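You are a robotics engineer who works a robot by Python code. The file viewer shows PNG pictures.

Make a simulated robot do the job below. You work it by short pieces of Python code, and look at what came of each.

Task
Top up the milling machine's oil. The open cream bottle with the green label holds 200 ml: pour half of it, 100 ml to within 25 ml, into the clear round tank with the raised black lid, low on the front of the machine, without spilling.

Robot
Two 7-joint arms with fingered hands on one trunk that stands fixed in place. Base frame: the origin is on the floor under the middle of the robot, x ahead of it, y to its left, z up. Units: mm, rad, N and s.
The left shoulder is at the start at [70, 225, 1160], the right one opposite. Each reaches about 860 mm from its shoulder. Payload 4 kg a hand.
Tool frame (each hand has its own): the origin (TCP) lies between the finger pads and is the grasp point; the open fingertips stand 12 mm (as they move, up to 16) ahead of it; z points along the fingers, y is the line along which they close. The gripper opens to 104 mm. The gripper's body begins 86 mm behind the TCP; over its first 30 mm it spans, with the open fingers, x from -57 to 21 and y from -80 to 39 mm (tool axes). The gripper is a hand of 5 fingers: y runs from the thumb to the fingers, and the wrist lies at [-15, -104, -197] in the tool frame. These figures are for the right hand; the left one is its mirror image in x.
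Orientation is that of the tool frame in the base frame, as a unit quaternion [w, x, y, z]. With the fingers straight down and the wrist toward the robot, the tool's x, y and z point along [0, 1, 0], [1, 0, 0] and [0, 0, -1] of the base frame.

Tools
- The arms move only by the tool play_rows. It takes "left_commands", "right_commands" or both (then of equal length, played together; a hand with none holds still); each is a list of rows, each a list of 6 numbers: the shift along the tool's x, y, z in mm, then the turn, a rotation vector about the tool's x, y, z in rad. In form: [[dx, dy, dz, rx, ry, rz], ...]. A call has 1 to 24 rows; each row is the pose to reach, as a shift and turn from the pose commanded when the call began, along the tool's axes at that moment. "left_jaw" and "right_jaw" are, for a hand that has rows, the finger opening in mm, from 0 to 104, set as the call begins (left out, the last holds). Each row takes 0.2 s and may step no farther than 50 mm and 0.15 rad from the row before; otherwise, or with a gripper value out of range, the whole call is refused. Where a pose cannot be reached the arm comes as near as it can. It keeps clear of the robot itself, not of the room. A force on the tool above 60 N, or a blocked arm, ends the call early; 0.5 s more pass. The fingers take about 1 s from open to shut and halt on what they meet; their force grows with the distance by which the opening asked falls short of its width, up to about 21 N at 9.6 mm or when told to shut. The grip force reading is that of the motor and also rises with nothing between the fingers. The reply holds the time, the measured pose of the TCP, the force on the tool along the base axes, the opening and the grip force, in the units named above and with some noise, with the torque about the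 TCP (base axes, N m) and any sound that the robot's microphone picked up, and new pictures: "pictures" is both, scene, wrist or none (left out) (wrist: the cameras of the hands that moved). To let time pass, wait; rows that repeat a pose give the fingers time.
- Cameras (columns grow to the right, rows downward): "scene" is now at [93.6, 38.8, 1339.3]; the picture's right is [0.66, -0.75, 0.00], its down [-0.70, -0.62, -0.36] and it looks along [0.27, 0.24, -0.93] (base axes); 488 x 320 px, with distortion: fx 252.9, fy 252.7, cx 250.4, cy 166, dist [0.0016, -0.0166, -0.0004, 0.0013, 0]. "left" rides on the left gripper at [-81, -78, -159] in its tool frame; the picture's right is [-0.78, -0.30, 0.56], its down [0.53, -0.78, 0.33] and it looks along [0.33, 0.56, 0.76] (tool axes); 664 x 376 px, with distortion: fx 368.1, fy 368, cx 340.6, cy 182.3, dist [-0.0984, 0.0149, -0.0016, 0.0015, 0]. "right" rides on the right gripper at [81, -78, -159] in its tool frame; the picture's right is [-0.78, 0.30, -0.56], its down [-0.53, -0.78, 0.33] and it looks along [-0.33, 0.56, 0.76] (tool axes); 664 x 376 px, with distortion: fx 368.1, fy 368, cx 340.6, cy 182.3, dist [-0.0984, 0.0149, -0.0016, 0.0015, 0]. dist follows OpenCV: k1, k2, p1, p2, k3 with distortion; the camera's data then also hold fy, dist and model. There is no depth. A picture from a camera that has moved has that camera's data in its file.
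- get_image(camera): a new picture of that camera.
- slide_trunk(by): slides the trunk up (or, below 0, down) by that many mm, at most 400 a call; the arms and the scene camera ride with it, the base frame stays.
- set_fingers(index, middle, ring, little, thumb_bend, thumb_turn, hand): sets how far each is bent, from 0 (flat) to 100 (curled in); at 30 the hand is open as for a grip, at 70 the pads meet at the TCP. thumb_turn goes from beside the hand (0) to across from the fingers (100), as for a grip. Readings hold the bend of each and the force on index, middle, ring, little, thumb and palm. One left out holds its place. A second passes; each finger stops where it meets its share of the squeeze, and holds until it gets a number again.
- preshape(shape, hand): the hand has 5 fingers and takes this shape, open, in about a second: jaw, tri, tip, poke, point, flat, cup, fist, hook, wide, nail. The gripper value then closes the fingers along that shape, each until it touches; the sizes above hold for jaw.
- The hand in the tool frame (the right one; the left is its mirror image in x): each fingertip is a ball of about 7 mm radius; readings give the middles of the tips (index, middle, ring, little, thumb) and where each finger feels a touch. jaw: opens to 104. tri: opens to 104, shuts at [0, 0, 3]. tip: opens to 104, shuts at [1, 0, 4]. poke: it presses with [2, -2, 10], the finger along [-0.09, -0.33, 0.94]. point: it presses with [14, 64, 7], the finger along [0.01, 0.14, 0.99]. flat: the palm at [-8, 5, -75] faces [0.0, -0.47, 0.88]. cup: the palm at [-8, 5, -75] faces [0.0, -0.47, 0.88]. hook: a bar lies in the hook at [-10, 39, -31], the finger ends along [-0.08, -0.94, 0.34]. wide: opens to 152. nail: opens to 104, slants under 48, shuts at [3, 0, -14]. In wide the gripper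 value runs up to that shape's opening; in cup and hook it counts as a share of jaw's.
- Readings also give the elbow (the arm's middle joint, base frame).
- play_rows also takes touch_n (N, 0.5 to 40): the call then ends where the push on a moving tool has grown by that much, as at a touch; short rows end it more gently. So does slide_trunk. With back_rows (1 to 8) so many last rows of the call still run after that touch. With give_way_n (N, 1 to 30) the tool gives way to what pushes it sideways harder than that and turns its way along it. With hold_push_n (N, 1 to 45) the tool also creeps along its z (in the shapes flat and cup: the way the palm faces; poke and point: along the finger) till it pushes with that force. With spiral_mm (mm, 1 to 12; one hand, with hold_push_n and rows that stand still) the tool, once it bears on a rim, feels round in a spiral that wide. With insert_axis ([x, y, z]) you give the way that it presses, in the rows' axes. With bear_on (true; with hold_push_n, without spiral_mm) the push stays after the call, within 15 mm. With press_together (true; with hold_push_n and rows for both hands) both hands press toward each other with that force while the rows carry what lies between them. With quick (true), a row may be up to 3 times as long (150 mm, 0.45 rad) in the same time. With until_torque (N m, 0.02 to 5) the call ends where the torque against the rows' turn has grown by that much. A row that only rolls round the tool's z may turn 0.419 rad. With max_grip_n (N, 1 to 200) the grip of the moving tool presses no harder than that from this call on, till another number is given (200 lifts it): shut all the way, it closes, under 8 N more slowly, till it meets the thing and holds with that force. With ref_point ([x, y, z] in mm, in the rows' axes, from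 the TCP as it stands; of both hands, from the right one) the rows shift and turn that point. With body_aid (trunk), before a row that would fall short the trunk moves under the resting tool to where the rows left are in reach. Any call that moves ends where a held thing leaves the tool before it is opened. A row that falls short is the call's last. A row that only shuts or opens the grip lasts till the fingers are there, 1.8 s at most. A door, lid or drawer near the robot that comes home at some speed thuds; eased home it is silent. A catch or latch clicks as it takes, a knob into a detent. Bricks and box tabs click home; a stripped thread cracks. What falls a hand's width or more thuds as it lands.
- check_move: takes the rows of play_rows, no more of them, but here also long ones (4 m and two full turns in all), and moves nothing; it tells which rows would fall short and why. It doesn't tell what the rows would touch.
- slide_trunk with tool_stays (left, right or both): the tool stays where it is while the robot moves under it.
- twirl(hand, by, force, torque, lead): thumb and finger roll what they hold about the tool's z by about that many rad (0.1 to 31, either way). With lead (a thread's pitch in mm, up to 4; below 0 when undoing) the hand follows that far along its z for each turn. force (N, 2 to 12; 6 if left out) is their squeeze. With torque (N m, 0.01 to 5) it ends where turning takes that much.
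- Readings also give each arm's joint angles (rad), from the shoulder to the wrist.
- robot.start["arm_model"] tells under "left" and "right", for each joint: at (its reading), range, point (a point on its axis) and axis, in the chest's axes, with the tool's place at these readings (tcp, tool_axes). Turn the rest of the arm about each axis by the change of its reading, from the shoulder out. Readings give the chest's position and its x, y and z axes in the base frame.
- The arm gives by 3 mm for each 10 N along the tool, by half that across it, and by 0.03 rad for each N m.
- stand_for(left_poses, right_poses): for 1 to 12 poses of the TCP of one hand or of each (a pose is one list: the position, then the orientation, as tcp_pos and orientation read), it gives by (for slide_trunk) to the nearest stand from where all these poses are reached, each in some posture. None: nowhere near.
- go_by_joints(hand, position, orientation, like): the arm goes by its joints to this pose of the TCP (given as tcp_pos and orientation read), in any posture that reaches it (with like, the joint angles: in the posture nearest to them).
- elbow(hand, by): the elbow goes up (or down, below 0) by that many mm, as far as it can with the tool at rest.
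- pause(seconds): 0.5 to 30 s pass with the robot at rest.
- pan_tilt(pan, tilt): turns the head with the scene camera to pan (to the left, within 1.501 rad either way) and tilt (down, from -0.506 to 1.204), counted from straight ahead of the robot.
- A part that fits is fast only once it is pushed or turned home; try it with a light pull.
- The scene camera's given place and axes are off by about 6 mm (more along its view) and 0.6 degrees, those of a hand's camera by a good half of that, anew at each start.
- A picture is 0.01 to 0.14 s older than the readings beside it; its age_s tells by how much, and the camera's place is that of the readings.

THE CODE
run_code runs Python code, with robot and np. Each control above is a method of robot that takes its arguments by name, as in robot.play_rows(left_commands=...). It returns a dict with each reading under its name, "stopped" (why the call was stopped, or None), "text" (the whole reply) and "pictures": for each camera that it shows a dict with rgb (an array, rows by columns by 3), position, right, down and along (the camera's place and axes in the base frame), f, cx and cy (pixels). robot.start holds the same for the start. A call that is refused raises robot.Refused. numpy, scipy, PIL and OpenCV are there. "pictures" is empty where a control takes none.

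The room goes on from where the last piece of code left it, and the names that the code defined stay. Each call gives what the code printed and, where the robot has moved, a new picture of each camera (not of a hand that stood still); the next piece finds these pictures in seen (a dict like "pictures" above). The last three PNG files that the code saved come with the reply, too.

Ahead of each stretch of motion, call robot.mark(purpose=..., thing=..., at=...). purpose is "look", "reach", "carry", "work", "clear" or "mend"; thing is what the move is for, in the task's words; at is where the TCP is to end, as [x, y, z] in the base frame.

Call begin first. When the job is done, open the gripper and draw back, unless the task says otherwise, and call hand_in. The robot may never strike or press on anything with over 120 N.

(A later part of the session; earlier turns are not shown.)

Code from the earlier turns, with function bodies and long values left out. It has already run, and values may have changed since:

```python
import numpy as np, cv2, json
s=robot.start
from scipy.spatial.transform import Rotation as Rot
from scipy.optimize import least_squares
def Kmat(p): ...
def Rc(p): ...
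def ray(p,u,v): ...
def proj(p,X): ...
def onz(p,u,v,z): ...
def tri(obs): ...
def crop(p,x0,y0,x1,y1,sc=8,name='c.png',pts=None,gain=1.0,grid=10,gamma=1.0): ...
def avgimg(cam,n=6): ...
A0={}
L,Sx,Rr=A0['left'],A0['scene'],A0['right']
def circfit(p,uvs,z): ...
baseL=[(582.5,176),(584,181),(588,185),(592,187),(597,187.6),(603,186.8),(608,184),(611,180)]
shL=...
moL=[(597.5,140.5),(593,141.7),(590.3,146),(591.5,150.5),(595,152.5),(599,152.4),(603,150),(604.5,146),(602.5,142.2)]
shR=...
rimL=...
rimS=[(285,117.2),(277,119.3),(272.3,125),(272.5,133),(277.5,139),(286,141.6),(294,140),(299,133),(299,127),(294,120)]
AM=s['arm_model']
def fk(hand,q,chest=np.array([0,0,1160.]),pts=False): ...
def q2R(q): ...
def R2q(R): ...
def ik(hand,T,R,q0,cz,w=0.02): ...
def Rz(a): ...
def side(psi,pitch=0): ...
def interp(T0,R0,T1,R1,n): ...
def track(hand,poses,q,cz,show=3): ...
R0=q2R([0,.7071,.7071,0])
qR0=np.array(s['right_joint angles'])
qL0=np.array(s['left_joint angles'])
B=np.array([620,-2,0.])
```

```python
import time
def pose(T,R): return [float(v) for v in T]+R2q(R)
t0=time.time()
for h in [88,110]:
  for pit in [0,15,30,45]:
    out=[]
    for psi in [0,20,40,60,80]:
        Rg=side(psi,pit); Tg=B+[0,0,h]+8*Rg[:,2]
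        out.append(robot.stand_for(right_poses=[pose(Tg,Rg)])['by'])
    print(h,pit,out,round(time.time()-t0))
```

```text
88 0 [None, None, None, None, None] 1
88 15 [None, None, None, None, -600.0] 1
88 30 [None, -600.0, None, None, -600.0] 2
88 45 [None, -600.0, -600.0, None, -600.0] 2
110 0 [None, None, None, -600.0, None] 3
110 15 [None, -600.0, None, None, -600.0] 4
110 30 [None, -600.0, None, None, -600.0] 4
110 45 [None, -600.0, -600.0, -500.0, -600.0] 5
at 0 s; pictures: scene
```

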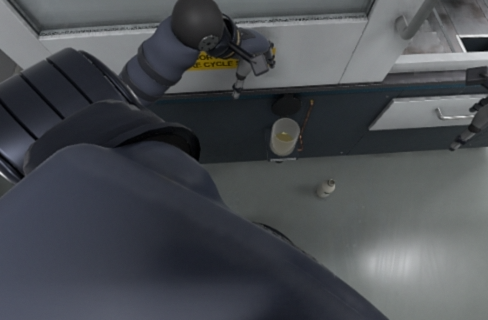

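```python
def rows_from(T0,R0_,poses):
    return [[float(v) for v in np.r_[R0_.T@(T-T0),Rot.from_matrix(R0_.T@R).as_rotvec()]] for T,R in poses]
TR0=np.array([597.9,-121.5,868.]); TL0=np.array([384.5,297.2,886.3])
for psi,pit in [(20,15),(45,10),(60,10),(80,15)]:
    Rg=side(psi,pit); Tg=B+[0,0,90]+8*Rg[:,2]
    for dz in [0,620]:
        r=robot.check_move(right_commands=rows_from(TR0,R0,[(Tg+[0,0,dz],Rg)]))
        print(psi,pit,dz,r['text'])
print(r.keys())
for h in [88,110]:
  for pit in [0,15,30]:
    out=[]
    for psi in [-80,-60,-40,-20,0]:
        Rg=side(psi,0)@np.diag([-1,-1,1.])@Rot.from_euler('y',pit,degrees=True).as_matrix(); Tg=B+[0,0,h]+8*Rg[:,2]
        out.append(robot.stand_for(left_poses=[pose(Tg,Rg)])['by'])
    print('left',h,pit,out)
```

```text
20 15 0 right hand would fall short: row 1 (row 1: joint 3, 5 at its end (1 is at the shoulder); short by 617.0 mm and 1.344 rad; the last pose is in reach with the trunk moved by -650.0 mm; with body_aid the robot looks for a place from which the rows are in reach)
right fingertips at the last pose, as now bent (base frame): [[652.0, -52.0, 94.0], [649.0, -54.0, 78.0], [641.0, -57.0, 62.0], [619.0, -63.0, 53.0], [609.0, 57.0, 89.0]]
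20 15 620 right hand would fall short: row 1 (row 1: joint 3, 5 at its end (1 is at the shoulder); short by 101.0 mm and 0.855 rad; another posture of the arm reaches the last pose; with body_aid the robot looks for a place from which the rows are in reach)
right fingertips at the last pose, as now bent (base frame): [[652.0, -52.0, 714.0], [649.0, -54.0, 698.0], [641.0, -57.0, 682.0], [619.0, -63.0, 673.0], [609.0, 57.0, 709.0]]
45 10 0 right hand would fall short: row 1 (row 1: joint 5 at its end (1 is at the shoulder); short by 626.0 mm and 1.239 rad; the last pose is in reach with the trunk moved by -550.0 mm; with body_aid the robot looks for a place from which the rows are in reach)
right fingertips at the last pose, as now bent (base frame): [[670.0, -34.0, 95.0], [669.0, -37.0, 78.0], [664.0, -41.0, 62.0], [648.0, -55.0, 51.0], [586.0, 47.0, 90.0]]
45 10 620 right hand would fall short: row 1 (row 1: joint 5 at its end (1 is at the shoulder); short by 134.0 mm and 1.03 rad; another posture of the arm reaches the last pose; with body_aid the robot looks for a place from which the rows are in reach)
right fingertips at the last pose, as now bent (base frame): [[670.0, -34.0, 715.0], [669.0, -36.0, 698.0], [664.0, -41.0, 682.0], [648.0, -55.0, 671.0], [586.0, 47.0, 710.0]]
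60 10 0 right hand would fall short: row 1 (row 1: joint 5 at its end (1 is at the shoulder); short by 602.0 mm and 1.117 rad; the last pose is in reach with the trunk moved by -600.0 mm; with body_aid the robot looks for a place from which the rows are in reach)
right fingertips at the last pose, as now bent (base frame): [[676.0, -21.0, 95.0], [676.0, -23.0, 78.0], [673.0, -29.0, 62.0], [660.0, -46.0, 51.0], [574.0, 36.0, 90.0]]
60 10 620 every row is in reach
right fingertips at the last pose, as now bent (base frame): [[676.0, -20.0, 715.0], [676.0, -23.0, 698.0], [673.0, -29.0, 682.0], [660.0, -46.0, 671.0], [574.0, 36.0, 710.0]]
80 15 0 right hand would fall short: row 1 (row 1: the arm is stretched; short by 442.0 mm and 0.733 rad; the last pose is in reach with the trunk moved by -650.0 mm; with body_aid the robot looks for a place from which the rows are in reach)
right fingertips at the last pose, as now bent (base frame): [[680.0, 0.0, 94.0], [680.0, -4.0, 78.0], [678.0, -12.0, 62.0], [673.0, -33.0, 53.0], [564.0, 18.0, 89.0]]
80 15 620 every row is in reach
right fingertips at the last pose, as now bent (base frame): [[680.0, 0.0, 714.0], [680.0, -3.0, 698.0], [678.0, -12.0, 682.0], [673.0, -33.0, 673.0], [564.0, 18.0, 709.0]]
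dict_keys(['stopped', 'text', 'every row is in reach', 'right fingertips at the last pose, as now bent (base frame)', 'pictures'])
left 88 0 [None, None, None, None, None]
left 88 15 [-600.0, None, None, None, None]
left 88 30 [-600.0, None, None, None, None]
left 110 0 [None, -600.0, None, None, None]
left 110 15 [-600.0, None, None, None, None]
left 110 30 [-600.0, None, None, None, None]
at 0 s; pictures: scene
```

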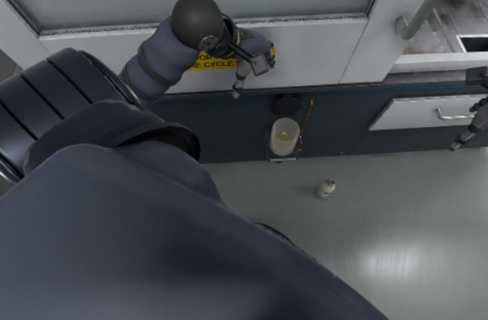

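```python
TK=np.array([504,242,562.])
def elbow_family(hand,T,R,cz,swivs):
    # IK for given swivel angles (0 = elbow straight under the shoulder-wrist line, + = outward)
    m=AM[hand]; lo,hi=np.array(m['range']).T; ch=np.array([0,0,cz]); out=[]
    sg=1 if hand=='right' else -1
    for sw in swivs:
        def f(q):
            t,r,P=fk(hand,q,ch,True)
            a=P[5]-P[1]; a/=np.linalg.norm(a); e=P[3]-P[1]; e-=a*(e@a)
            d=np.array([0,0,-1.]); d-=a*(d@a); d/=np.linalg.norm(d); o=np.cross(d,a)*sg
            return np.r_[(t-T)/100,Rot.from_matrix(r@R.T).as_rotvec()*2,np.arctan2(e@o,e@d)-np.radians(sw)]
        best=None
        for q0 in [[0.3,0.3,-0.7,1.3,0.9,0.5,0.6],[0.3,0.3,-0.7,1.3,0.5,-0.8,0.6],[0.6,0.5,-1,1.6,-0.9,0.5,2.]]:
            r=least_squares(f,q0)
            if best is None or r.cost<best.cost-1e-6: best=r
        q=(best.x+np.pi)%(2*np.pi)-np.pi
        if q[5]<0: q[4]+=np.pi;q[5]*=-1;q[6]+=np.pi; q=(q+np.pi)%(2*np.pi)-np.pi
        out.append((sw,q,best.cost,fk(hand,q,ch,True)[2]))
    return out
def pourR(phi,alpha,th):
    Ru=side(phi-90+alpha*1.0-0) if False else side(phi-(90-alpha))
    d=np.array([np.cos(np.radians(phi)),np.sin(np.radians(phi)),0]); ax=np.cross([0,0,1.],d)
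    return Rot.from_rotvec(ax*np.radians(th)).as_matrix()@Ru,d
print('grasp')
for psi,pit,cz in [(45,10,540),(60,10,540),(70,10,540)]:
    Rg=side(psi,pit); Tg=B+[0,0,90]+8*Rg[:,2]
    for sw,q,c,P in elbow_family('right',Tg,Rg,cz,[20,45,70]): print(psi,pit,cz,sw,q,round(c,4),P[3].round())
for phi,alpha,cz in [(105,55,900),(105,55,750),(105,55,600),(110,20,750),(110,20,600)]:
  print('pour',phi,alpha,cz)
  for th in [0,45,75,92]:
    R,d=pourR(phi,alpha,th); T=TK+[0,0,55]-10*d-88*R[:,0]+8*R[:,2]-(60*d if th<50 else 0)
    for sw,q,c,P in elbow_family('right',T,R,cz,[30,60]): print('  ',th,sw,q,round(c,4),P[3].round(),P[5].round())
```

```text
grasp
45 10 540 20 [ 0.29  0.05 -0.74  1.04  1.5   0.52  0.33] 0.0 [ 178. -227.  228.]
45 10 540 45 [ 0.46  0.17 -1.14  1.04  1.85  0.74  0.36] 0.0 [ 223. -263.  250.]
45 10 540 70 [ 0.67  0.22 -1.57  1.04  2.14  0.95  0.49] 0.0 [ 272. -276.  284.]
60 10 540 20 [ 0.29  0.08 -0.6   1.03  0.67  0.21  1.06] 0.0 [ 179. -242.  229.]
60 10 540 45 [ 0.44  0.23 -1.01  1.03  1.4   0.41  0.69] 0.0 [ 217. -284.  250.]
60 10 540 70 [ 0.64  0.3  -1.44  1.03  1.77  0.63  0.7 ] 0.0 [ 264. -304.  284.]
70 10 540 20 [ 0.32  0.09 -0.51  0.96 -0.48  0.28  2.15] 0.0 [ 192. -245.  233.]
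70 10 540 45 [ 0.45  0.24 -0.93  0.96  0.62  0.3   1.4 ] 0.0 [ 223. -287.  254.]
70 10 540 70 [ 0.64  0.32 -1.37  0.96  1.3   0.47  1.09] 0.0 [ 264. -309.  286.]
pour 105 55 900
   0 30 [ 0.38  0.04 -1.15  1.23  1.55  0.5   0.44] 0.0 [ 200. -221.  596.] [359.  32. 514.]
   0 60 [ 0.66  0.1  -1.6   1.23  1.91  0.8   0.52] 0.0 [ 273. -238.  640.] [359.  32. 514.]
   45 30 [ 0.37  0.18 -1.    1.63  2.54  0.61 -1.29] 0.0 [ 197. -268.  598.] [371. -11. 611.]
   45 60 [ 0.72  0.3  -1.47  1.63  2.52  0.83 -0.81] 0.0 [ 284. -305.  661.] [371. -11. 611.]
   75 30 [ 0.5   0.03 -1.12  1.68  2.61  1.03 -1.85] 0.0 [ 235. -217.  614.] [351.  62. 682.]
   75 60 [ 0.86  0.13 -1.52  1.68  2.77  1.2  -1.45] 0.0 [ 321. -247.  686.] [351.  62. 682.]
   92 30 [ 0.55 -0.04 -1.14  1.69  2.6   1.2  -2.15] 0.0 [ 248. -194.  623.] [345.  86. 715.]
   92 60 [ 0.91  0.06 -1.5   1.69  2.83  1.37 -1.77] 0.0 [ 332. -224.  699.] [345.  86. 716.]
pour 105 55 750
   0 30 [ 0.45  0.1  -1.07  1.7   2.39  0.6  -0.44] 0.0 [ 223. -241.  457.] [359.  32. 514.]
   0 60 [ 0.82  0.21 -1.49  1.7   2.4   0.88  0.  ] 0.0 [ 310. -274.  528.] [359.  32. 514.]
   45 30 [ 0.52  0.14 -0.91  1.94  2.92  0.97 -1.65] 0.0 [ 243. -257.  470.] [371. -11. 611.]
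   45 60 [ 0.9   0.33 -1.32  1.94  2.93  1.07 -1.14] 0.0 [ 323. -313.  557.] [371. -11. 611.]
   75 30 [ 0.68 -0.08 -0.99  1.89  2.85  1.35 -2.12] 0.0 [ 285. -182.  503.] [351.  62. 682.]
   75 60 [ 1.06  0.09 -1.32  1.89  3.06  1.44 -1.69] 0.0 [ 360. -235.  592.] [351.  62. 682.]
   92 30 [ 0.75 -0.17 -0.99  1.85  2.79  1.5  -2.41] 0.0 [ 297. -152.  521.] [345.  86. 715.]
   92 60 [ 1.12 -0.   -1.29  1.85  3.08  1.59 -1.99] 0.0 [ 369. -205.  610.] [345.  86. 715.]
pour 105 55 600
   0 30 [ 0.63  0.01 -0.96  1.93  2.84  0.92 -0.86] 0.0 [ 275. -211.  341.] [359.  32. 514.]
   0 60 [ 1.01  0.19 -1.31  1.93  2.84  1.05 -0.35] 0.0 [ 351. -267.  431.] [359.  32. 514.]
   45 30 [ 0.8  -0.   -0.77  2.04 -3.13  1.35 -1.8 ] 0.0 [ 316. -211.  380.] [371. -11. 611.]
   45 60 [ 1.15  0.25 -1.12  2.04 -2.98  1.31 -1.33] 0.0 [ 369. -290.  476.] [371. -11. 611.]
   75 30 [ 0.98 -0.26 -0.79  1.88  3.01  1.64 -2.28] 0.0 [ 339. -126.  436.] [351.  62. 682.]
   75 60 [ 1.31 -0.02 -1.08  1.88 -2.95  1.63 -1.85] 0.0 [ 391. -202.  524.] [351.  62. 682.]
   92 30 [ 1.06 -0.36 -0.77  1.79  2.93  1.74 -2.59] 0.0 [342. -96. 464.] [345.  86. 716.]
   92 60 [ 1.38 -0.11 -1.04  1.79 -2.96  1.75 -2.16] 0.0 [ 392. -171.  548.] [345.  86. 715.]
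pour 110 20 750
   0 30 [ 0.52 -0.13 -1.27  1.5   2.09  1.29 -0.2 ] 0.0 [ 236. -162.  471.] [316. 135. 514.]
   0 60 [ 0.86 -0.09 -1.63  1.5   2.44  1.57  0.03] 0.0 [ 317. -175.  537.] [316. 135. 514.]
   45 30 [ 0.47  0.05 -1.13  1.69  1.94  1.04 -0.94] 0.0 [ 228. -224.  460.] [344.  57. 521.]
   45 60 [ 0.84  0.14 -1.53  1.69  2.21  1.39 -0.74] 0.0 [ 316. -252.  531.] [344.  57. 521.]
   75 30 [ 0.52 -0.   -1.14  1.73  1.96  0.95 -1.53] 0.0 [ 241. -207.  468.] [338.  74. 558.]
   75 60 [ 0.89  0.09 -1.52  1.73  2.2   1.31 -1.31] 0.0 [ 328. -236.  544.] [338.  74. 558.]
   92 30 [ 0.54  0.01 -1.09  1.81  2.08  0.86 -1.93] 0.0 [ 248. -211.  472.] [342.  62. 587.]
   92 60 [ 0.92  0.13 -1.46  1.81  2.25  1.21 -1.66] 0.0 [ 334. -247.  553.] [342.  62. 587.]
pour 110 20 600
   0 30 [ 0.67 -0.23 -1.14  1.74  2.29  1.43 -0.59] 0.0 [ 274. -131.  358.] [316. 135. 514.]
   0 60 [ 1.05 -0.12 -1.43  1.74  2.61  1.7  -0.27] 0.0 [ 353. -165.  441.] [316. 135. 514.]
   45 30 [ 0.65 -0.05 -1.01  1.92  2.28  1.17 -1.39] 0.0 [ 278. -191.  345.] [344.  57. 521.]
   45 60 [ 1.03  0.11 -1.34  1.92  2.48  1.47 -1.06] 0.0 [ 356. -241.  435.] [344.  57. 521.]
   75 30 [ 0.72 -0.14 -1.    1.91  2.34  1.08 -1.98] 0.0 [ 292. -163.  363.] [338.  74. 558.]
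   75 60 [ 1.1   0.03 -1.3   1.91  2.51  1.37 -1.63] 0.0 [ 366. -217.  454.] [338.  74. 558.]
   92 30 [ 0.77 -0.14 -0.94  1.94  2.49  1.04 -2.37] 0.0 [ 304. -162.  375.] [342.  62. 587.]
   92 60 [ 1.14  0.05 -1.24  1.94  2.61  1.29 -1.97] 0.0 [ 373. -223.  467.] [342.  62. 587.]
at 0 s; pictures: none, as the robot has not moved
```

```python
crop(L,440,158,545,262,10,'a.png',gain=1.7,grid=5)
oilL=[(470.5,224),(471,215),(475,205),(482,198),(491,193.5),(502,192),(511,193.5),(517,197)]
botL=[(533.3,222),(531.5,233),(526,242),(516,249.5),(504,252.3),(493,251),(486,247.5)]
for z in [430,450,470,490]: print('oil',z,circfit(L,oilL,z))
for z in [410,420,430,440,450]: print('bot',z,circfit(L,botL,z))
```

```text
oil 430 (array([512.09, 244.44,  46.46]), np.float64(0.4268786240559024))
oil 450 (array([505.41, 243.51,  44.95]), np.float64(0.41299413480205516))
oil 470 (array([498.74, 242.57,  43.44]), np.float64(0.3991096454147538))
oil 490 (array([492.06, 241.64,  41.92]), np.float64(0.3852251560207307))
bot 410 (array([508.62, 244.45,  48.54]), np.float64(0.19314455410342646))
bot 420 (array([505.45, 244.  ,  47.77]), np.float64(0.19010242858855975))
bot 430 (array([502.27, 243.55,  47.01]), np.float64(0.1870603029006972))
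bot 440 (array([499.09, 243.1 ,  46.24]), np.float64(0.18401817722504177))
bot 450 (array([495.91, 242.65,  45.48]), np.float64(0.18097605167675823))
at 0 s; pictures: a.png
```

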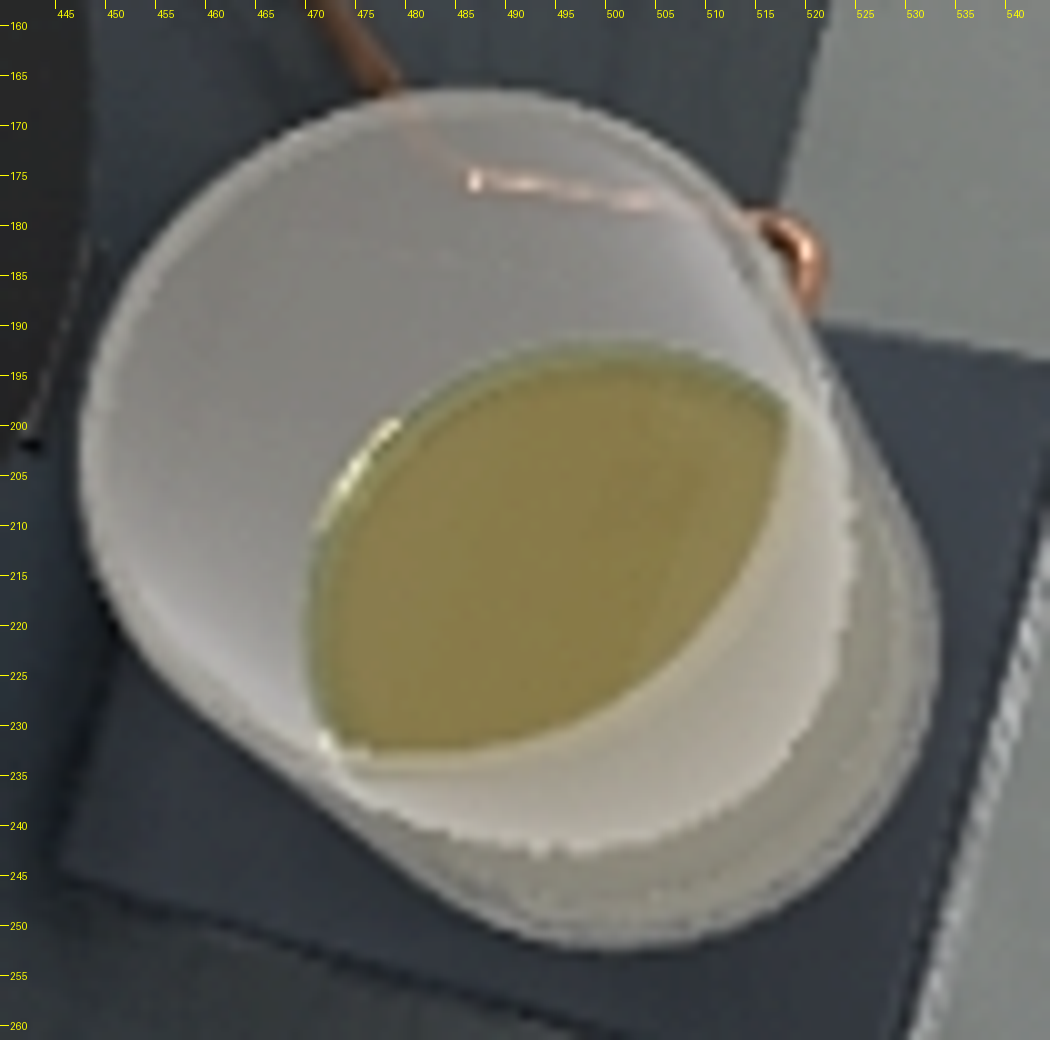

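```python
CAM={'left':(np.array([-81,-78,-159.]),np.array([[-0.776,-0.297,0.556],[0.535,-0.777,0.332],[0.333,0.555,0.762]])),
     'right':(np.array([81,-78,-159.]),np.array([[-0.776,0.297,-0.557],[-0.535,-0.777,0.331],[-0.334,0.555,0.762]]))}
def vcam(hand,T,R):
    c,M=CAM[hand]; W=M@R.T
    return dict(position=T+R@c,right=W[0],down=W[1],along=W[2],f=368.1,fy=368.,cx=340.6,cy=182.3,dist=np.array([-0.0984,0.0149,-0.0016,0.0015,0]))
HP=np.array([[6,66,3],[-11,68,4],[-28,68,0],[-50,64,-19],[0,-67,2],[20,74,-40],[-50,70,-50],[-58,30,-90],[24,30,-90],[0,-68,-60],[81,-78,-159],[100,-78,-150],[-15,-104,-197]],float)
HPL=HP*[-1,1,1]
cz=930
def costL(q,verbose=False):
    T,R,P=fk('left',q,np.array([0,0,cz]),True); H=HPL@R.T+T; c=vcam('left',T,R)
    uv=proj(c,[[504,242,456],[504,242,610]]); d=c['position']-[504,242,456]; D=np.hypot(*d[:2]); el=np.degrees(np.arctan2(d[2],D+45))
    sm=(H[:,0]+H[:,1]).max(); shelf=np.maximum(175-(H[:,0]-H[:,1]),665-(H[:,0]+H[:,1])).min()/1.414
    if verbose: print('uv',uv.round(),'el',el,'dist',np.linalg.norm(d),'sum',sm,'shelf',shelf,'elbow',P[3],'cam',c['position'])
    return np.r_[(q-qL0)*1.5,max(0,sm-755)/5,max(0,75-shelf)/5,max(0,55-el),max(0,430-uv[1,0])/20,max(0,uv[0,0]-570)/20,max(0,90-uv[1,1])/20,max(0,uv[0,1]-280)/20,max(0,q[3]-2.46)*50,max(0,P[3][0]+P[3][1]-560)/10]
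r=least_squares(costL,qL0); qLp=r.x; print(qLp,qL0); costL(qL0,True); costL(qLp,True)
TLp,RLp=fk('left',qLp); print(TLp,Rot.from_matrix(RLp@R0.T).as_rotvec())
# joint-linear swing of the right arm to the pre-grasp
cz_g=545
Rg=side(55,10); Tg=B+[0,0,90]+8*Rg[:,2]; Tp=Tg-110*Rg[:,2]+[0,0,25]
qg=elbow_family('right',Tp,Rg,cz_g,[35])[0][1]; print('qg',qg)
for k in np.linspace(0,1,11):
    T,R,P=fk('right',qR0+(qg-qR0)*k,pts=True); H=HP@R.T+T
    print(round(k,1),T.round(),'maxsum',(H[:,0]+H[:,1]).max().round(),'maxy',H[:,1].max().round(),'z',R[:,2])
```

```text
[-0.33  0.15  0.61  2.46  0.76 -1.67  0.98] [-0.12  0.68  0.17  2.5   0.6  -1.66  0.44]
uv [[453. 163.]
 [388.  87.]] el 55.83934919563494 dist 411.9484631323842 sum 801.3606282215197 shelf -3.9752847405139002 elbow [ 57.92 434.32 674.55] cam [306.09 216.43 816.39]
uv [[415. 150.]
 [504.  86.]] el 54.98457670375598 dist 410.77857691991557 sum 755.3887372358265 shelf 74.83633953921617 elbow [-21.04 285.12 617.97] cam [317.24 325.47 812.22]
[345.53 288.59 853.1 ] [-0.86  0.14  0.87]
qg [ 0.07  0.39 -0.63  1.52  1.66  0.26  0.21]
0.0 [ 598. -121.  870.] maxsum 571.0 maxy -21.0 z [ 0.  0. -1.]
0.1 [525. -37. 842.] maxsum 572.0 maxy -16.0 z [-0.34  0.45 -0.82]
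0.2 [463.  29. 868.] maxsum 561.0 maxy 41.0 z [-0.52  0.78 -0.36]
0.3 [437.  66. 925.] maxsum 547.0 maxy 91.0 z [-0.42  0.89  0.2 ]
0.4 [451.  68. 983.] maxsum 549.0 maxy 110.0 z [-0.05  0.79  0.61]
0.5 [ 495.   44. 1011.] maxsum 559.0 maxy 97.0 z [0.42 0.59 0.69]
0.6 [547.   5. 998.] maxsum 570.0 maxy 58.0 z [0.79 0.41 0.46]
0.7 [585. -33. 948.] maxsum 574.0 maxy 4.0 z [0.93 0.37 0.07]
0.8 [599. -61. 878.] maxsum 564.0 maxy -48.0 z [ 0.84  0.48 -0.25]
0.9 [588. -77. 807.] maxsum 538.0 maxy -51.0 z [ 0.67  0.67 -0.33]
1.0 [562. -84. 748.] maxsum 500.0 maxy -44.0 z [ 0.56  0.81 -0.17]
at 0 s; pictures: none, as the robot has not moved
```

```python
for cz in [930,980,1030]:
    def c2(q):
        T,R=fk('left',q); 
        return np.r_[costL(q),Rot.from_matrix(R@R0.T).as_rotvec()*[5,5,1.5]]
    r=least_squares(c2,qL0); print('cz',cz,r.x,r.cost); costL(r.x,True)
    T,R=fk('left',r.x); print(T,np.degrees(Rot.from_matrix(R@R0.T).as_rotvec()))
for phi,alpha,cz in [(110,35,930),(110,35,1000),(110,20,930)]:
  print('pour',phi,alpha,cz)
  for th in [0,45,75,92]:
    Rb,d=pourR(phi,alpha,th); R=Rb@Rot.from_euler('y',-10,degrees=True).as_matrix(); T=TK+[0,0,55]-10*d-88*Rb[:,0]+8*R[:,2]-(60*d if th<50 else 0)
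    for sw,q,c,P in elbow_family('right',T,R,cz,[30,60]): print('  ',th,sw,q,round(c,4),P[3].round(),P[5].round())
  c=vcam('right',T,R); print(c['position'],proj(c,[[504,242,456],[504,242,560],[494,242,610]]))
```

```text
cz 930 [-0.17  0.99  1.05  2.46  1.69 -1.73  0.1 ] 3.19286335574865
uv [[463. 212.]
 [420. 167.]] el 54.970964451524 dist 621.6891032883614 sum 755.9222879611211 shelf 76.14264193839999 elbow [ 51.38 510.04 763.79] cam [187.2  319.1  985.33]
[ 315.53  346.96 1071.52] [ -1.51  -9.06 -26.7 ]
cz 980 [-0.48  0.09  0.33  2.47  0.23 -1.31  0.71] 4.531220613138497
uv [[476. 183.]
 [508.  73.]] el 54.803071992899376 dist 397.6600208696048 sum 757.118201715033 shelf 73.82835021223103 elbow [-65.41 260.26 680.49] cam [305.88 246.72 800.76]
[351.95 297.72 798.55] [-24.31  -5.68  40.77]
cz 1030 [-0.44  0.16  0.14  2.46 -0.08 -1.42  0.78] 2.394040411517511
uv [[522. 180.]
 [526.  82.]] el 58.54455871246927 dist 415.8528059806233 sum 755.7636162645381 shelf 74.48652443170292 elbow [-51.43 279.29 727.37] cam [322.67 214.98 829.26]
[350.02 302.4  787.4 ] [-11.13  -4.48  41.6 ]
pour 110 35 930
   0 30 [ 0.41 -0.05 -1.26  1.16  1.95  0.84  0.06] 0.0 [ 206. -189.  631.] [334.  81. 547.]
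   0 60 [ 0.68 -0.03 -1.7   1.16  2.28  1.09  0.24] 0.0 [ 276. -197.  673.] [334.  81. 547.]
   45 30 [ 0.39  0.07 -1.16  1.39  1.98  0.88 -0.85] 0.0 [ 202. -229.  627.] [349.  41. 584.]
   45 60 [ 0.71  0.13 -1.61  1.39  2.26  1.17 -0.64] 0.0 [ 283. -247.  678.] [349.  41. 584.]
   75 30 [ 0.44 -0.02 -1.25  1.41  1.98  1.02 -1.42] 0.0 [ 217. -198.  635.] [331.  90. 621.]
   75 60 [ 0.77  0.02 -1.65  1.41  2.3   1.31 -1.22] 0.0 [ 298. -211.  691.] [331.  90. 621.]
   92 30 [ 0.46 -0.03 -1.24  1.47  1.98  1.03 -1.76] 0.0 [ 221. -197.  637.] [329.  94. 642.]
   92 60 [ 0.79  0.02 -1.64  1.47  2.29  1.33 -1.56] 0.0 [ 304. -210.  697.] [329.  94. 642.]
[355.43 196.91 629.7 ] [[-68.68 413.56]
 [ 82.89 227.85]
 [157.73 129.05]]
pour 110 35 1000
   0 30 [ 0.41 -0.17 -1.28  0.78  1.67  0.81  0.43] 0.0 [ 202. -150.  706.] [334.  81. 547.]
   0 60 [ 0.6  -0.16 -1.74  0.78  2.1   1.    0.51] 0.0 [ 249. -154.  732.] [334.  81. 547.]
   45 30 [ 0.38 -0.   -1.19  1.09  1.75  0.84 -0.54] 0.0 [ 198. -206.  696.] [349.  41. 584.]
   45 60 [ 0.63  0.04 -1.65  1.09  2.12  1.1  -0.42] 0.0 [ 264. -218.  733.] [349.  41. 584.]
   75 30 [ 0.41 -0.07 -1.28  1.16  1.81  0.98 -1.16] 0.0 [ 207. -183.  702.] [331.  90. 621.]
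   75 60 [ 0.69 -0.05 -1.71  1.16  2.19  1.25 -1.03] 0.0 [ 277. -189.  745.] [331.  90. 621.]
   92 30 [ 0.42 -0.06 -1.27  1.23  1.82  1.   -1.51] 0.0 [ 210. -186.  703.] [329.  94. 642.]
   92 60 [ 0.71 -0.04 -1.7   1.23  2.18  1.28 -1.37] 0.0 [ 284. -193.  750.] [329.  94. 642.]
[355.43 196.91 629.7 ] [[-68.68 413.56]
 [ 82.89 227.85]
 [157.73 129.05]]
pour 110 20 930
   0 30 [ 0.44 -0.2  -1.35  1.    2.01  1.16  0.11] 0.0 [ 210. -141.  643.] [316. 135. 547.]
   0 60 [ 0.69 -0.19 -1.76  1.    2.42  1.37  0.27] 0.0 [ 270. -142.  680.] [316. 135. 547.]
   45 30 [ 0.41 -0.05 -1.25  1.15  1.72  1.15 -0.55] 0.0 [ 206. -189.  631.] [336.  79. 544.]
   45 60 [ 0.68 -0.03 -1.69  1.15  2.13  1.42 -0.45] 0.0 [ 275. -197.  672.] [336.  79. 544.]
   75 30 [ 0.43 -0.09 -1.29  1.18  1.6   1.14 -1.06] 0.0 [ 211. -175.  635.] [327. 104. 567.]
   75 60 [ 0.71 -0.07 -1.71  1.18  2.01  1.43 -0.99] 0.0 [ 281. -181.  680.] [327. 104. 567.]
   92 30 [ 0.43 -0.05 -1.26  1.28  1.55  1.05 -1.37] 0.0 [ 212. -190.  634.] [331.  93. 586.]
   92 60 [ 0.73 -0.02 -1.68  1.28  1.95  1.37 -1.31] 0.0 [ 288. -199.  683.] [331.  93. 586.]
[357.64 196.21 589.14] [[-156.91  521.57]
 [  76.54  238.76]
 [ 162.22  123.86]]
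at 0 s; pictures: none, as the robot has not moved
```

```python
cz=1010
Rb,d=pourR(108,42,90); Rpo=Rb@Rot.from_euler('y',-10,degrees=True).as_matrix(); Tpo=TK+[0,0,50]-10*d-88*Rb[:,0]+8*Rpo[:,2]
HR=HP@Rpo.T+Tpo
def c3(q):
    T,R=fk('left',q); T2,_=fk('left',q,np.array([0,0,cz])); H=HPL@R.T+T2
    dm=np.linalg.norm(H[:,None]-HR[None],axis=2).min()
    return np.r_[costL(q),Rot.from_matrix(R@R0.T).as_rotvec()*[4,4,1.5],max(0,125-dm)/5]
r=least_squares(c3,[-0.44,0.16,0.14,2.46,-0.08,-1.42,0.78]); qLp=r.x; print(qLp,r.cost); costL(qLp,True)
TLp,RLp=fk('left',qLp); print(TLp,np.degrees(Rot.from_matrix(RLp@R0.T).as_rotvec()))
def ease(n): 
    k=np.arange(1,n+1)/n; return 0.5*(k)+0.5*(3*k**2-2*k**3)
def path(T0,R0_,T1,R1,n):
    rv=Rot.from_matrix(R1@R0_.T).as_rotvec()
    return [(T0+(T1-T0)*k,Rot.from_rotvec(rv*k).as_matrix()@R0_) for k in ease(n)]
rowsL=rows_from(TL0,R0,path(TL0,R0,TLp,RLp,8))
print(robot.check_move(left_commands=rowsL)['text'])
for T,R in path(TL0,R0,TLp,RLp,8):
    H=HPL@R.T+T; print((H[:,0]+H[:,1]).max().round(),end=' ')
```

```text
[-0.78  0.57  0.5   2.47  0.74 -1.09  0.9 ] 4.265486405042492
uv [[440. 162.]
 [472.  77.]] el 54.827870000739445 dist 469.96864304128303 sum 756.5510236104493 shelf 97.1543828532235 elbow [-109.23  410.45  803.16] cam [270.22 295.46 860.17]
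[318.33 314.41 822.42] [-30.78   0.45  31.02]
every row is in reach
left fingertips at the last pose, as now bent (base frame): [[371.0, 337.0, 815.0], [364.0, 350.0, 806.0], [356.0, 364.0, 801.0], [344.0, 383.0, 810.0], [268.0, 285.0, 830.0]]
801.0 798.0 794.0 788.0 780.0 771.0 763.0 757.0
at 0 s; pictures: scene
```

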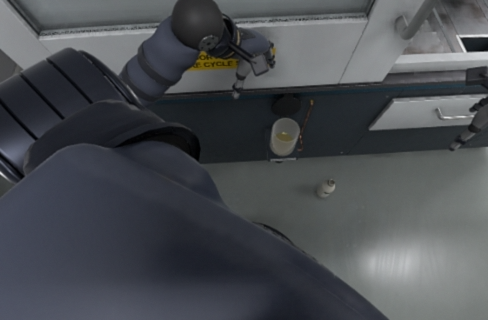

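```python
def show(r,hands=('left','right')):
    print('stopped:',r['stopped'],'t',r.get('time'))
    for h in hands:
        for k in ['tcp_pos','orientation','ft_force','torque','finger_gap','finger_force','finger forces','joint angles','elbow']:
            if f'{h}_{k}' in r: print(' ',h,k,r[f'{h}_{k}'])
    print('  chest',r.get('chest position'))
robot.mark(purpose='clear',thing='left hand away from the machine and the tank',at=[float(v) for v in TLp])
r=robot.play_rows(left_commands=rowsL); print(r['text']); last=r
```

```text
time: 2.1
left_tcp_pos: [318.1, 315.4, 823.5]
left_orientation: [0.183, 0.469, 0.843, -0.188]
left_ft_force: [0.3, 0.7, 0.0]
left_torque: [-0.02, -0.03, -0.03]
left_finger_gap: 103.5
left_finger_force: 0.0
left_shape: jaw
left_bend: [30.0, 30.0, 30.0, 30.0, 30.0, 97.0]
left_finger forces: [0.1, 0.0, 0.1, 0.1, 0.0, 0.0]
left_fingertips: [[-5.8, 58.7, 3.2], [10.7, 58.9, 3.9], [28.2, 60.0, 0.3], [42.5, 56.9, -19.2], [-0.8, -58.4, 1.4]]
left_joint angles: [-0.569, 0.236, 0.588, 2.471, 0.744, -1.365, 0.583]
left_elbow: [-83.8, 313.2, 882.4]
right_tcp_pos: [597.9, -121.6, 867.7]
right_orientation: [0.0, 0.707, 0.707, 0.0]
right_ft_force: [-0.1, 0.2, -0.4]
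right_torque: [-0.01, -0.01, 0.02]
right_finger_gap: 103.7
right_finger_force: 0.0
right_shape: jaw
right_bend: [30.0, 30.0, 30.0, 30.0, 30.0, 97.0]
right_finger forces: [0.1, 0.0, 0.0, 0.0, 0.1, 0.0]
right_fingertips: [[6.1, 57.7, 2.2], [-11.0, 59.0, 4.2], [-27.5, 59.5, 0.6], [-43.2, 56.6, -19.3], [0.3, -58.6, 2.2]]
right_joint angles: [0.941, 0.534, -1.012, 1.742, -2.609, 1.457, -2.196]
right_elbow: [312.9, -381.3, 995.9]
left joints allow a turn about the tool's z of: [4.014, -0.175]
trunk travel left (down, up): [-655.0, 285.0]
chest position: [-0.1, 0.7, 1159.5]
chest axes: [[1.0, 0.0, -0.0002], [0.0, 1.0, -0.0001], [0.0002, 0.0001, 1.0]]
head pan, tilt: [0.728, 1.199]
at 2 s; pictures: scene, left
```

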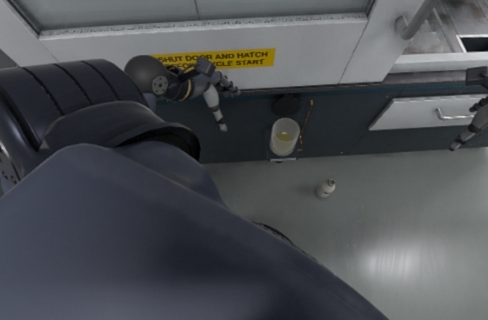

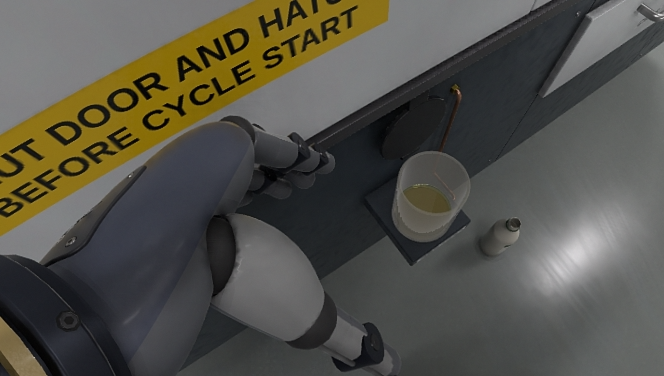

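```python
L1,_=avgimg('left',4)
print('label corner',tri([(L1,388,21),(Sx,274.5,66)]))
print('brass',tri([(L1,455,88),(L,435.5,117.3),(Sx,311.2,101)]))
print('shelf',tri([(L1,412,264),(L,529,270),(Sx,268,160.7)]),tri([(L1,470,220),(L,547,194.5),(Sx,297,159)]))
print('mouth',tri([(L1,514,223),(L,597.5,147),(Sx,331.3,181.3),(Rr,96.8,280.3)]))
foot=[[x,y,0] for x in range(250,420,30) for y in range(270,420,30)]
crop(L1,200,0,664,376,3,'a.png',gain=1.8,grid=20,pts=proj(L1,foot))
# ledge: intersect the planes of its outer edge in two views
def plane(p,a,b):
    o,d1=ray(p,*a);_,d2=ray(p,*b); n=np.cross(d1,d2); return n/np.linalg.norm(n),o
def line2(pl1,pl2,xy):
    A=np.array([pl1[0],pl2[0],[1,-1,0]]); return np.linalg.solve(A,[pl1[0]@pl1[1],pl2[0]@pl2[1],xy])
p1=plane(L,(452,5),(335,360)); p2=plane(Sx,(170,97),(380,88))
for xy in [0,200,400]: print('ledge',line2(p1,p2,xy))
```

```text
label corner (array([505.36, 319.45, 807.96]), [np.float64(0.5063342736313108), np.float64(0.506334273631152)])
brass (array([628.42, 233.53, 602.92]), [np.float64(1.040148135136777), np.float64(1.1462474665610283), np.float64(0.7857502458132007)])
shelf (array([424.35, 245.15, 408.26]), [np.float64(2.398170701993894), np.float64(2.3188863106943587), np.float64(4.5037589556645985)]) (array([511.09, 160.08, 414.48]), [np.float64(1.6669108628718705), np.float64(1.2381244793406194), np.float64(2.7680934757641955)])
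mouth (array([612.76,   2.08, 201.72]), [np.float64(7.5766901237811135), np.float64(2.476786983780761), np.float64(8.285978768042705), np.float64(7.613173447806398)])
ledge [405.59 405.59 708.89]
ledge [513.39 313.39 693.14]
ledge [621.19 221.19 677.38]
at 2 s; pictures: a.png
```

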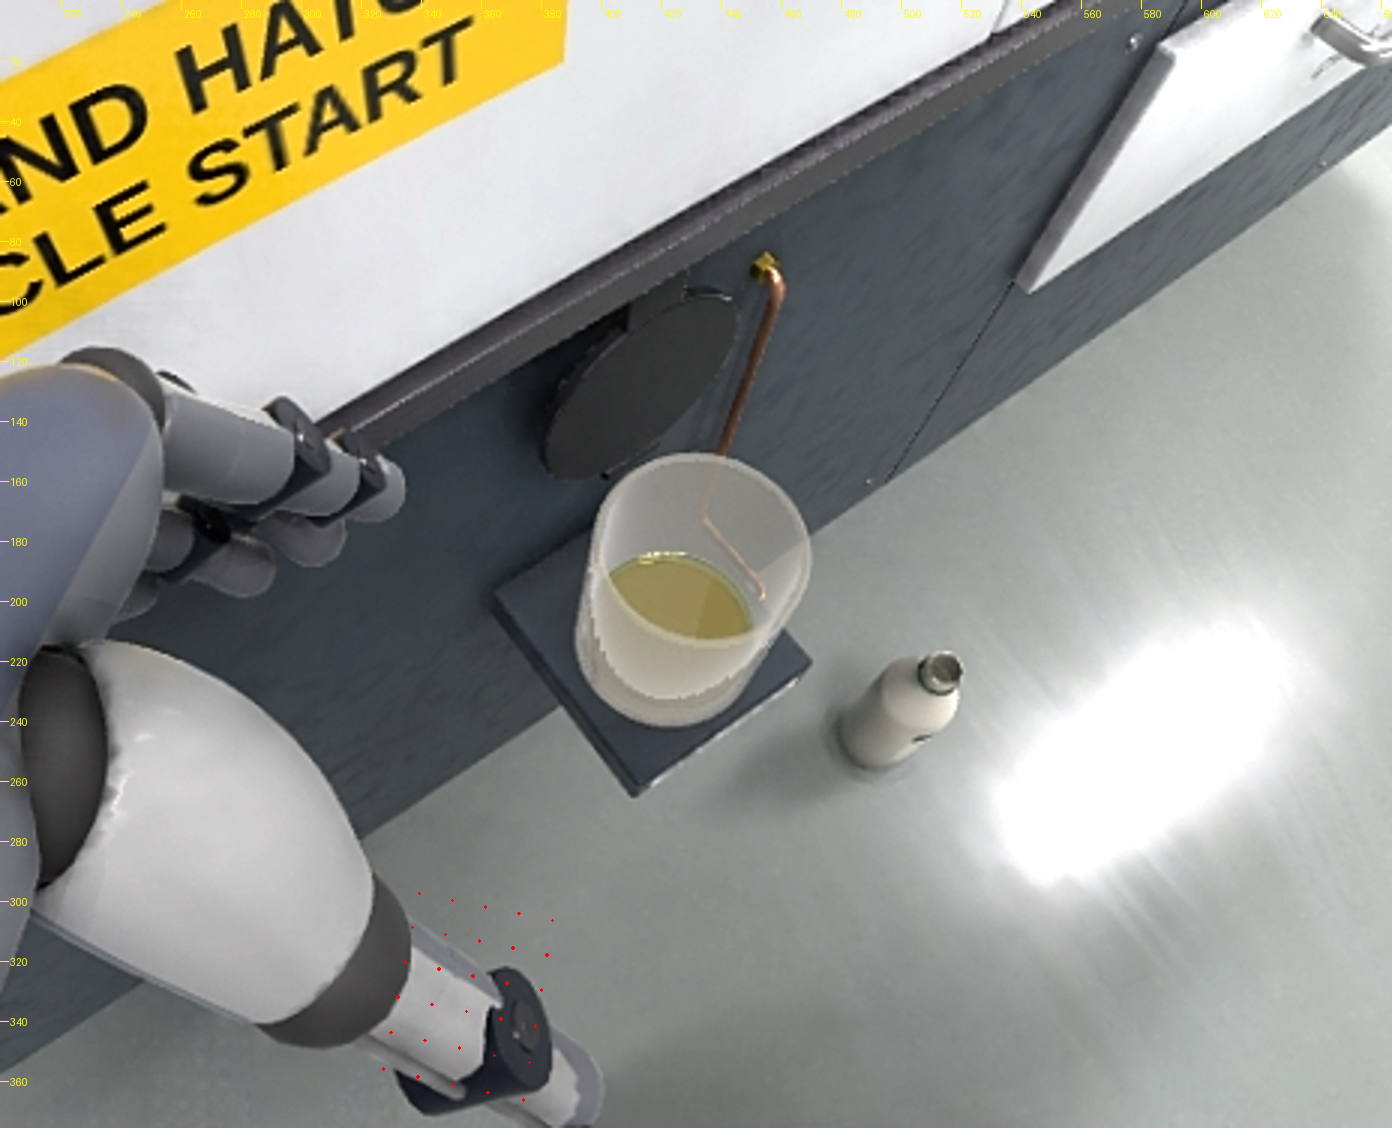

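```python
B=np.array([620,-1,0.]); cz_g=545
Rg=side(45,10); Tg=B+[0,0,88]+8*Rg[:,2]; Tp=Tg-115*Rg[:,2]+[0,0,10]
fam=elbow_family('right',Tp,Rg,cz_g,[40]); qg=fam[0][1]; print(qg,fam[0][3][3],Tp)
Tup=Tp+[0,0,1160-cz_g]
robot.mark(purpose='reach',thing='cream oil bottle',at=[float(v) for v in Tp])
r=robot.go_by_joints(hand='right',position=[float(v) for v in Tup],orientation=R2q(Rg),like=[float(v) for v in qg]); show(r,['right'])
```

```text
[ 0.14  0.42 -0.9   1.51  1.81  0.67  0.18] [ 124.48 -345.73  242.16] [545.49 -75.51 116.58]
stopped: None t 8.2
  right tcp_pos [544.9, -75.8, 730.7]
  right orientation [-0.248, 0.709, 0.292, 0.592]
  right ft_force [0.1, 0.4, 0.6]
  right torque [0.03, -0.02, -0.02]
  right finger_gap 103.9
  right finger_force 0.2
  right finger forces [0.0, 0.0, 0.1, 0.0, 0.1, 0.1]
  right joint angles [0.103, 0.396, -0.841, 1.515, 1.791, 0.628, 0.164]
  right elbow [117.8, -337.9, 851.1]
  chest [-0.2, 0.6, 1159.9]
at 8 s; pictures: scene, right
```

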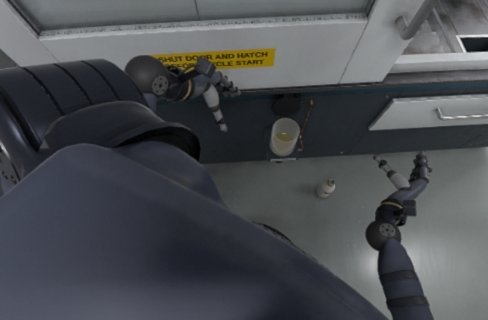

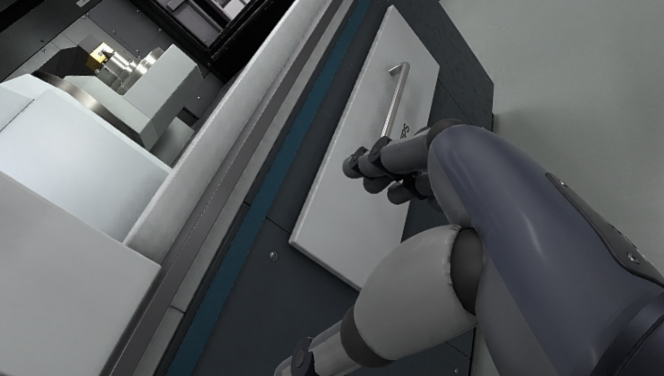

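```python
r=robot.slide_trunk(by=-380); show(r)
A1={c:avgimg(c,4)[0] for c in ['scene','left','right']}
```

```text
stopped: None t 13.3
  left tcp_pos [316.7, 315.0, 444.0]
  left orientation [0.182, 0.47, 0.843, -0.187]
  left ft_force [-0.4, 0.5, -0.1]
  left torque [0.03, -0.02, -0.01]
  left finger_gap 103.5
  left finger_force 0.1
  left finger forces [0.1, 0.1, 0.0, 0.0, 0.0, 0.1]
  left joint angles [-0.567, 0.23, 0.583, 2.468, 0.738, -1.361, 0.576]
  left elbow [-87.6, 309.5, 504.2]
  right tcp_pos [545.7, -75.2, 352.5]
  right orientation [-0.248, 0.709, 0.293, 0.592]
  right ft_force [0.4, -0.3, 0.8]
  right torque [-0.02, 0.02, 0.0]
  right finger_gap 103.9
  right finger_force 0.1
  right finger forces [0.1, 0.0, 0.1, 0.0, 0.0, 0.0]
  right joint angles [0.115, 0.405, -0.862, 1.51, 1.796, 0.642, 0.175]
  right elbow [115.9, -341.3, 477.0]
  chest [0.7, 0.5, 781.8]
at 13 s; pictures: scene, right, left
```

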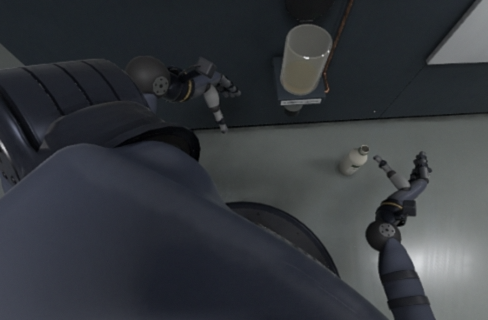

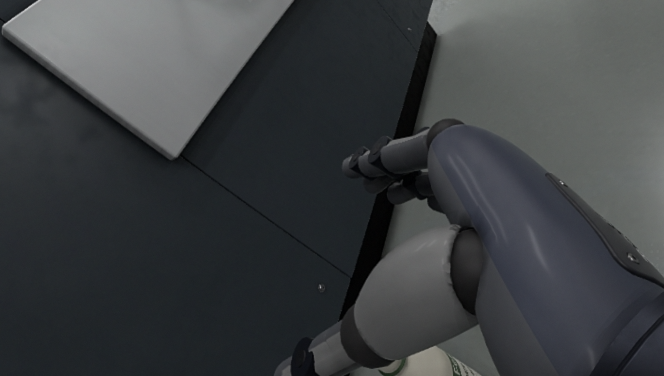

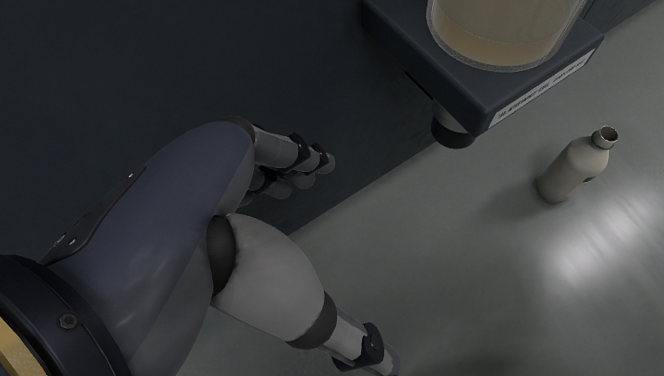

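```python
crop(A1['left'],520,110,640,220,9,'a.png',gain=2.0,grid=5)
crop(A1['scene'],200,0,400,300,4,'b.png',gain=1.7,grid=10)
crop(A1['left'],400,0,620,130,6,'c.png',gain=2.0,grid=10)
```

```text
at 13 s; pictures: a.png, b.png, c.png
```

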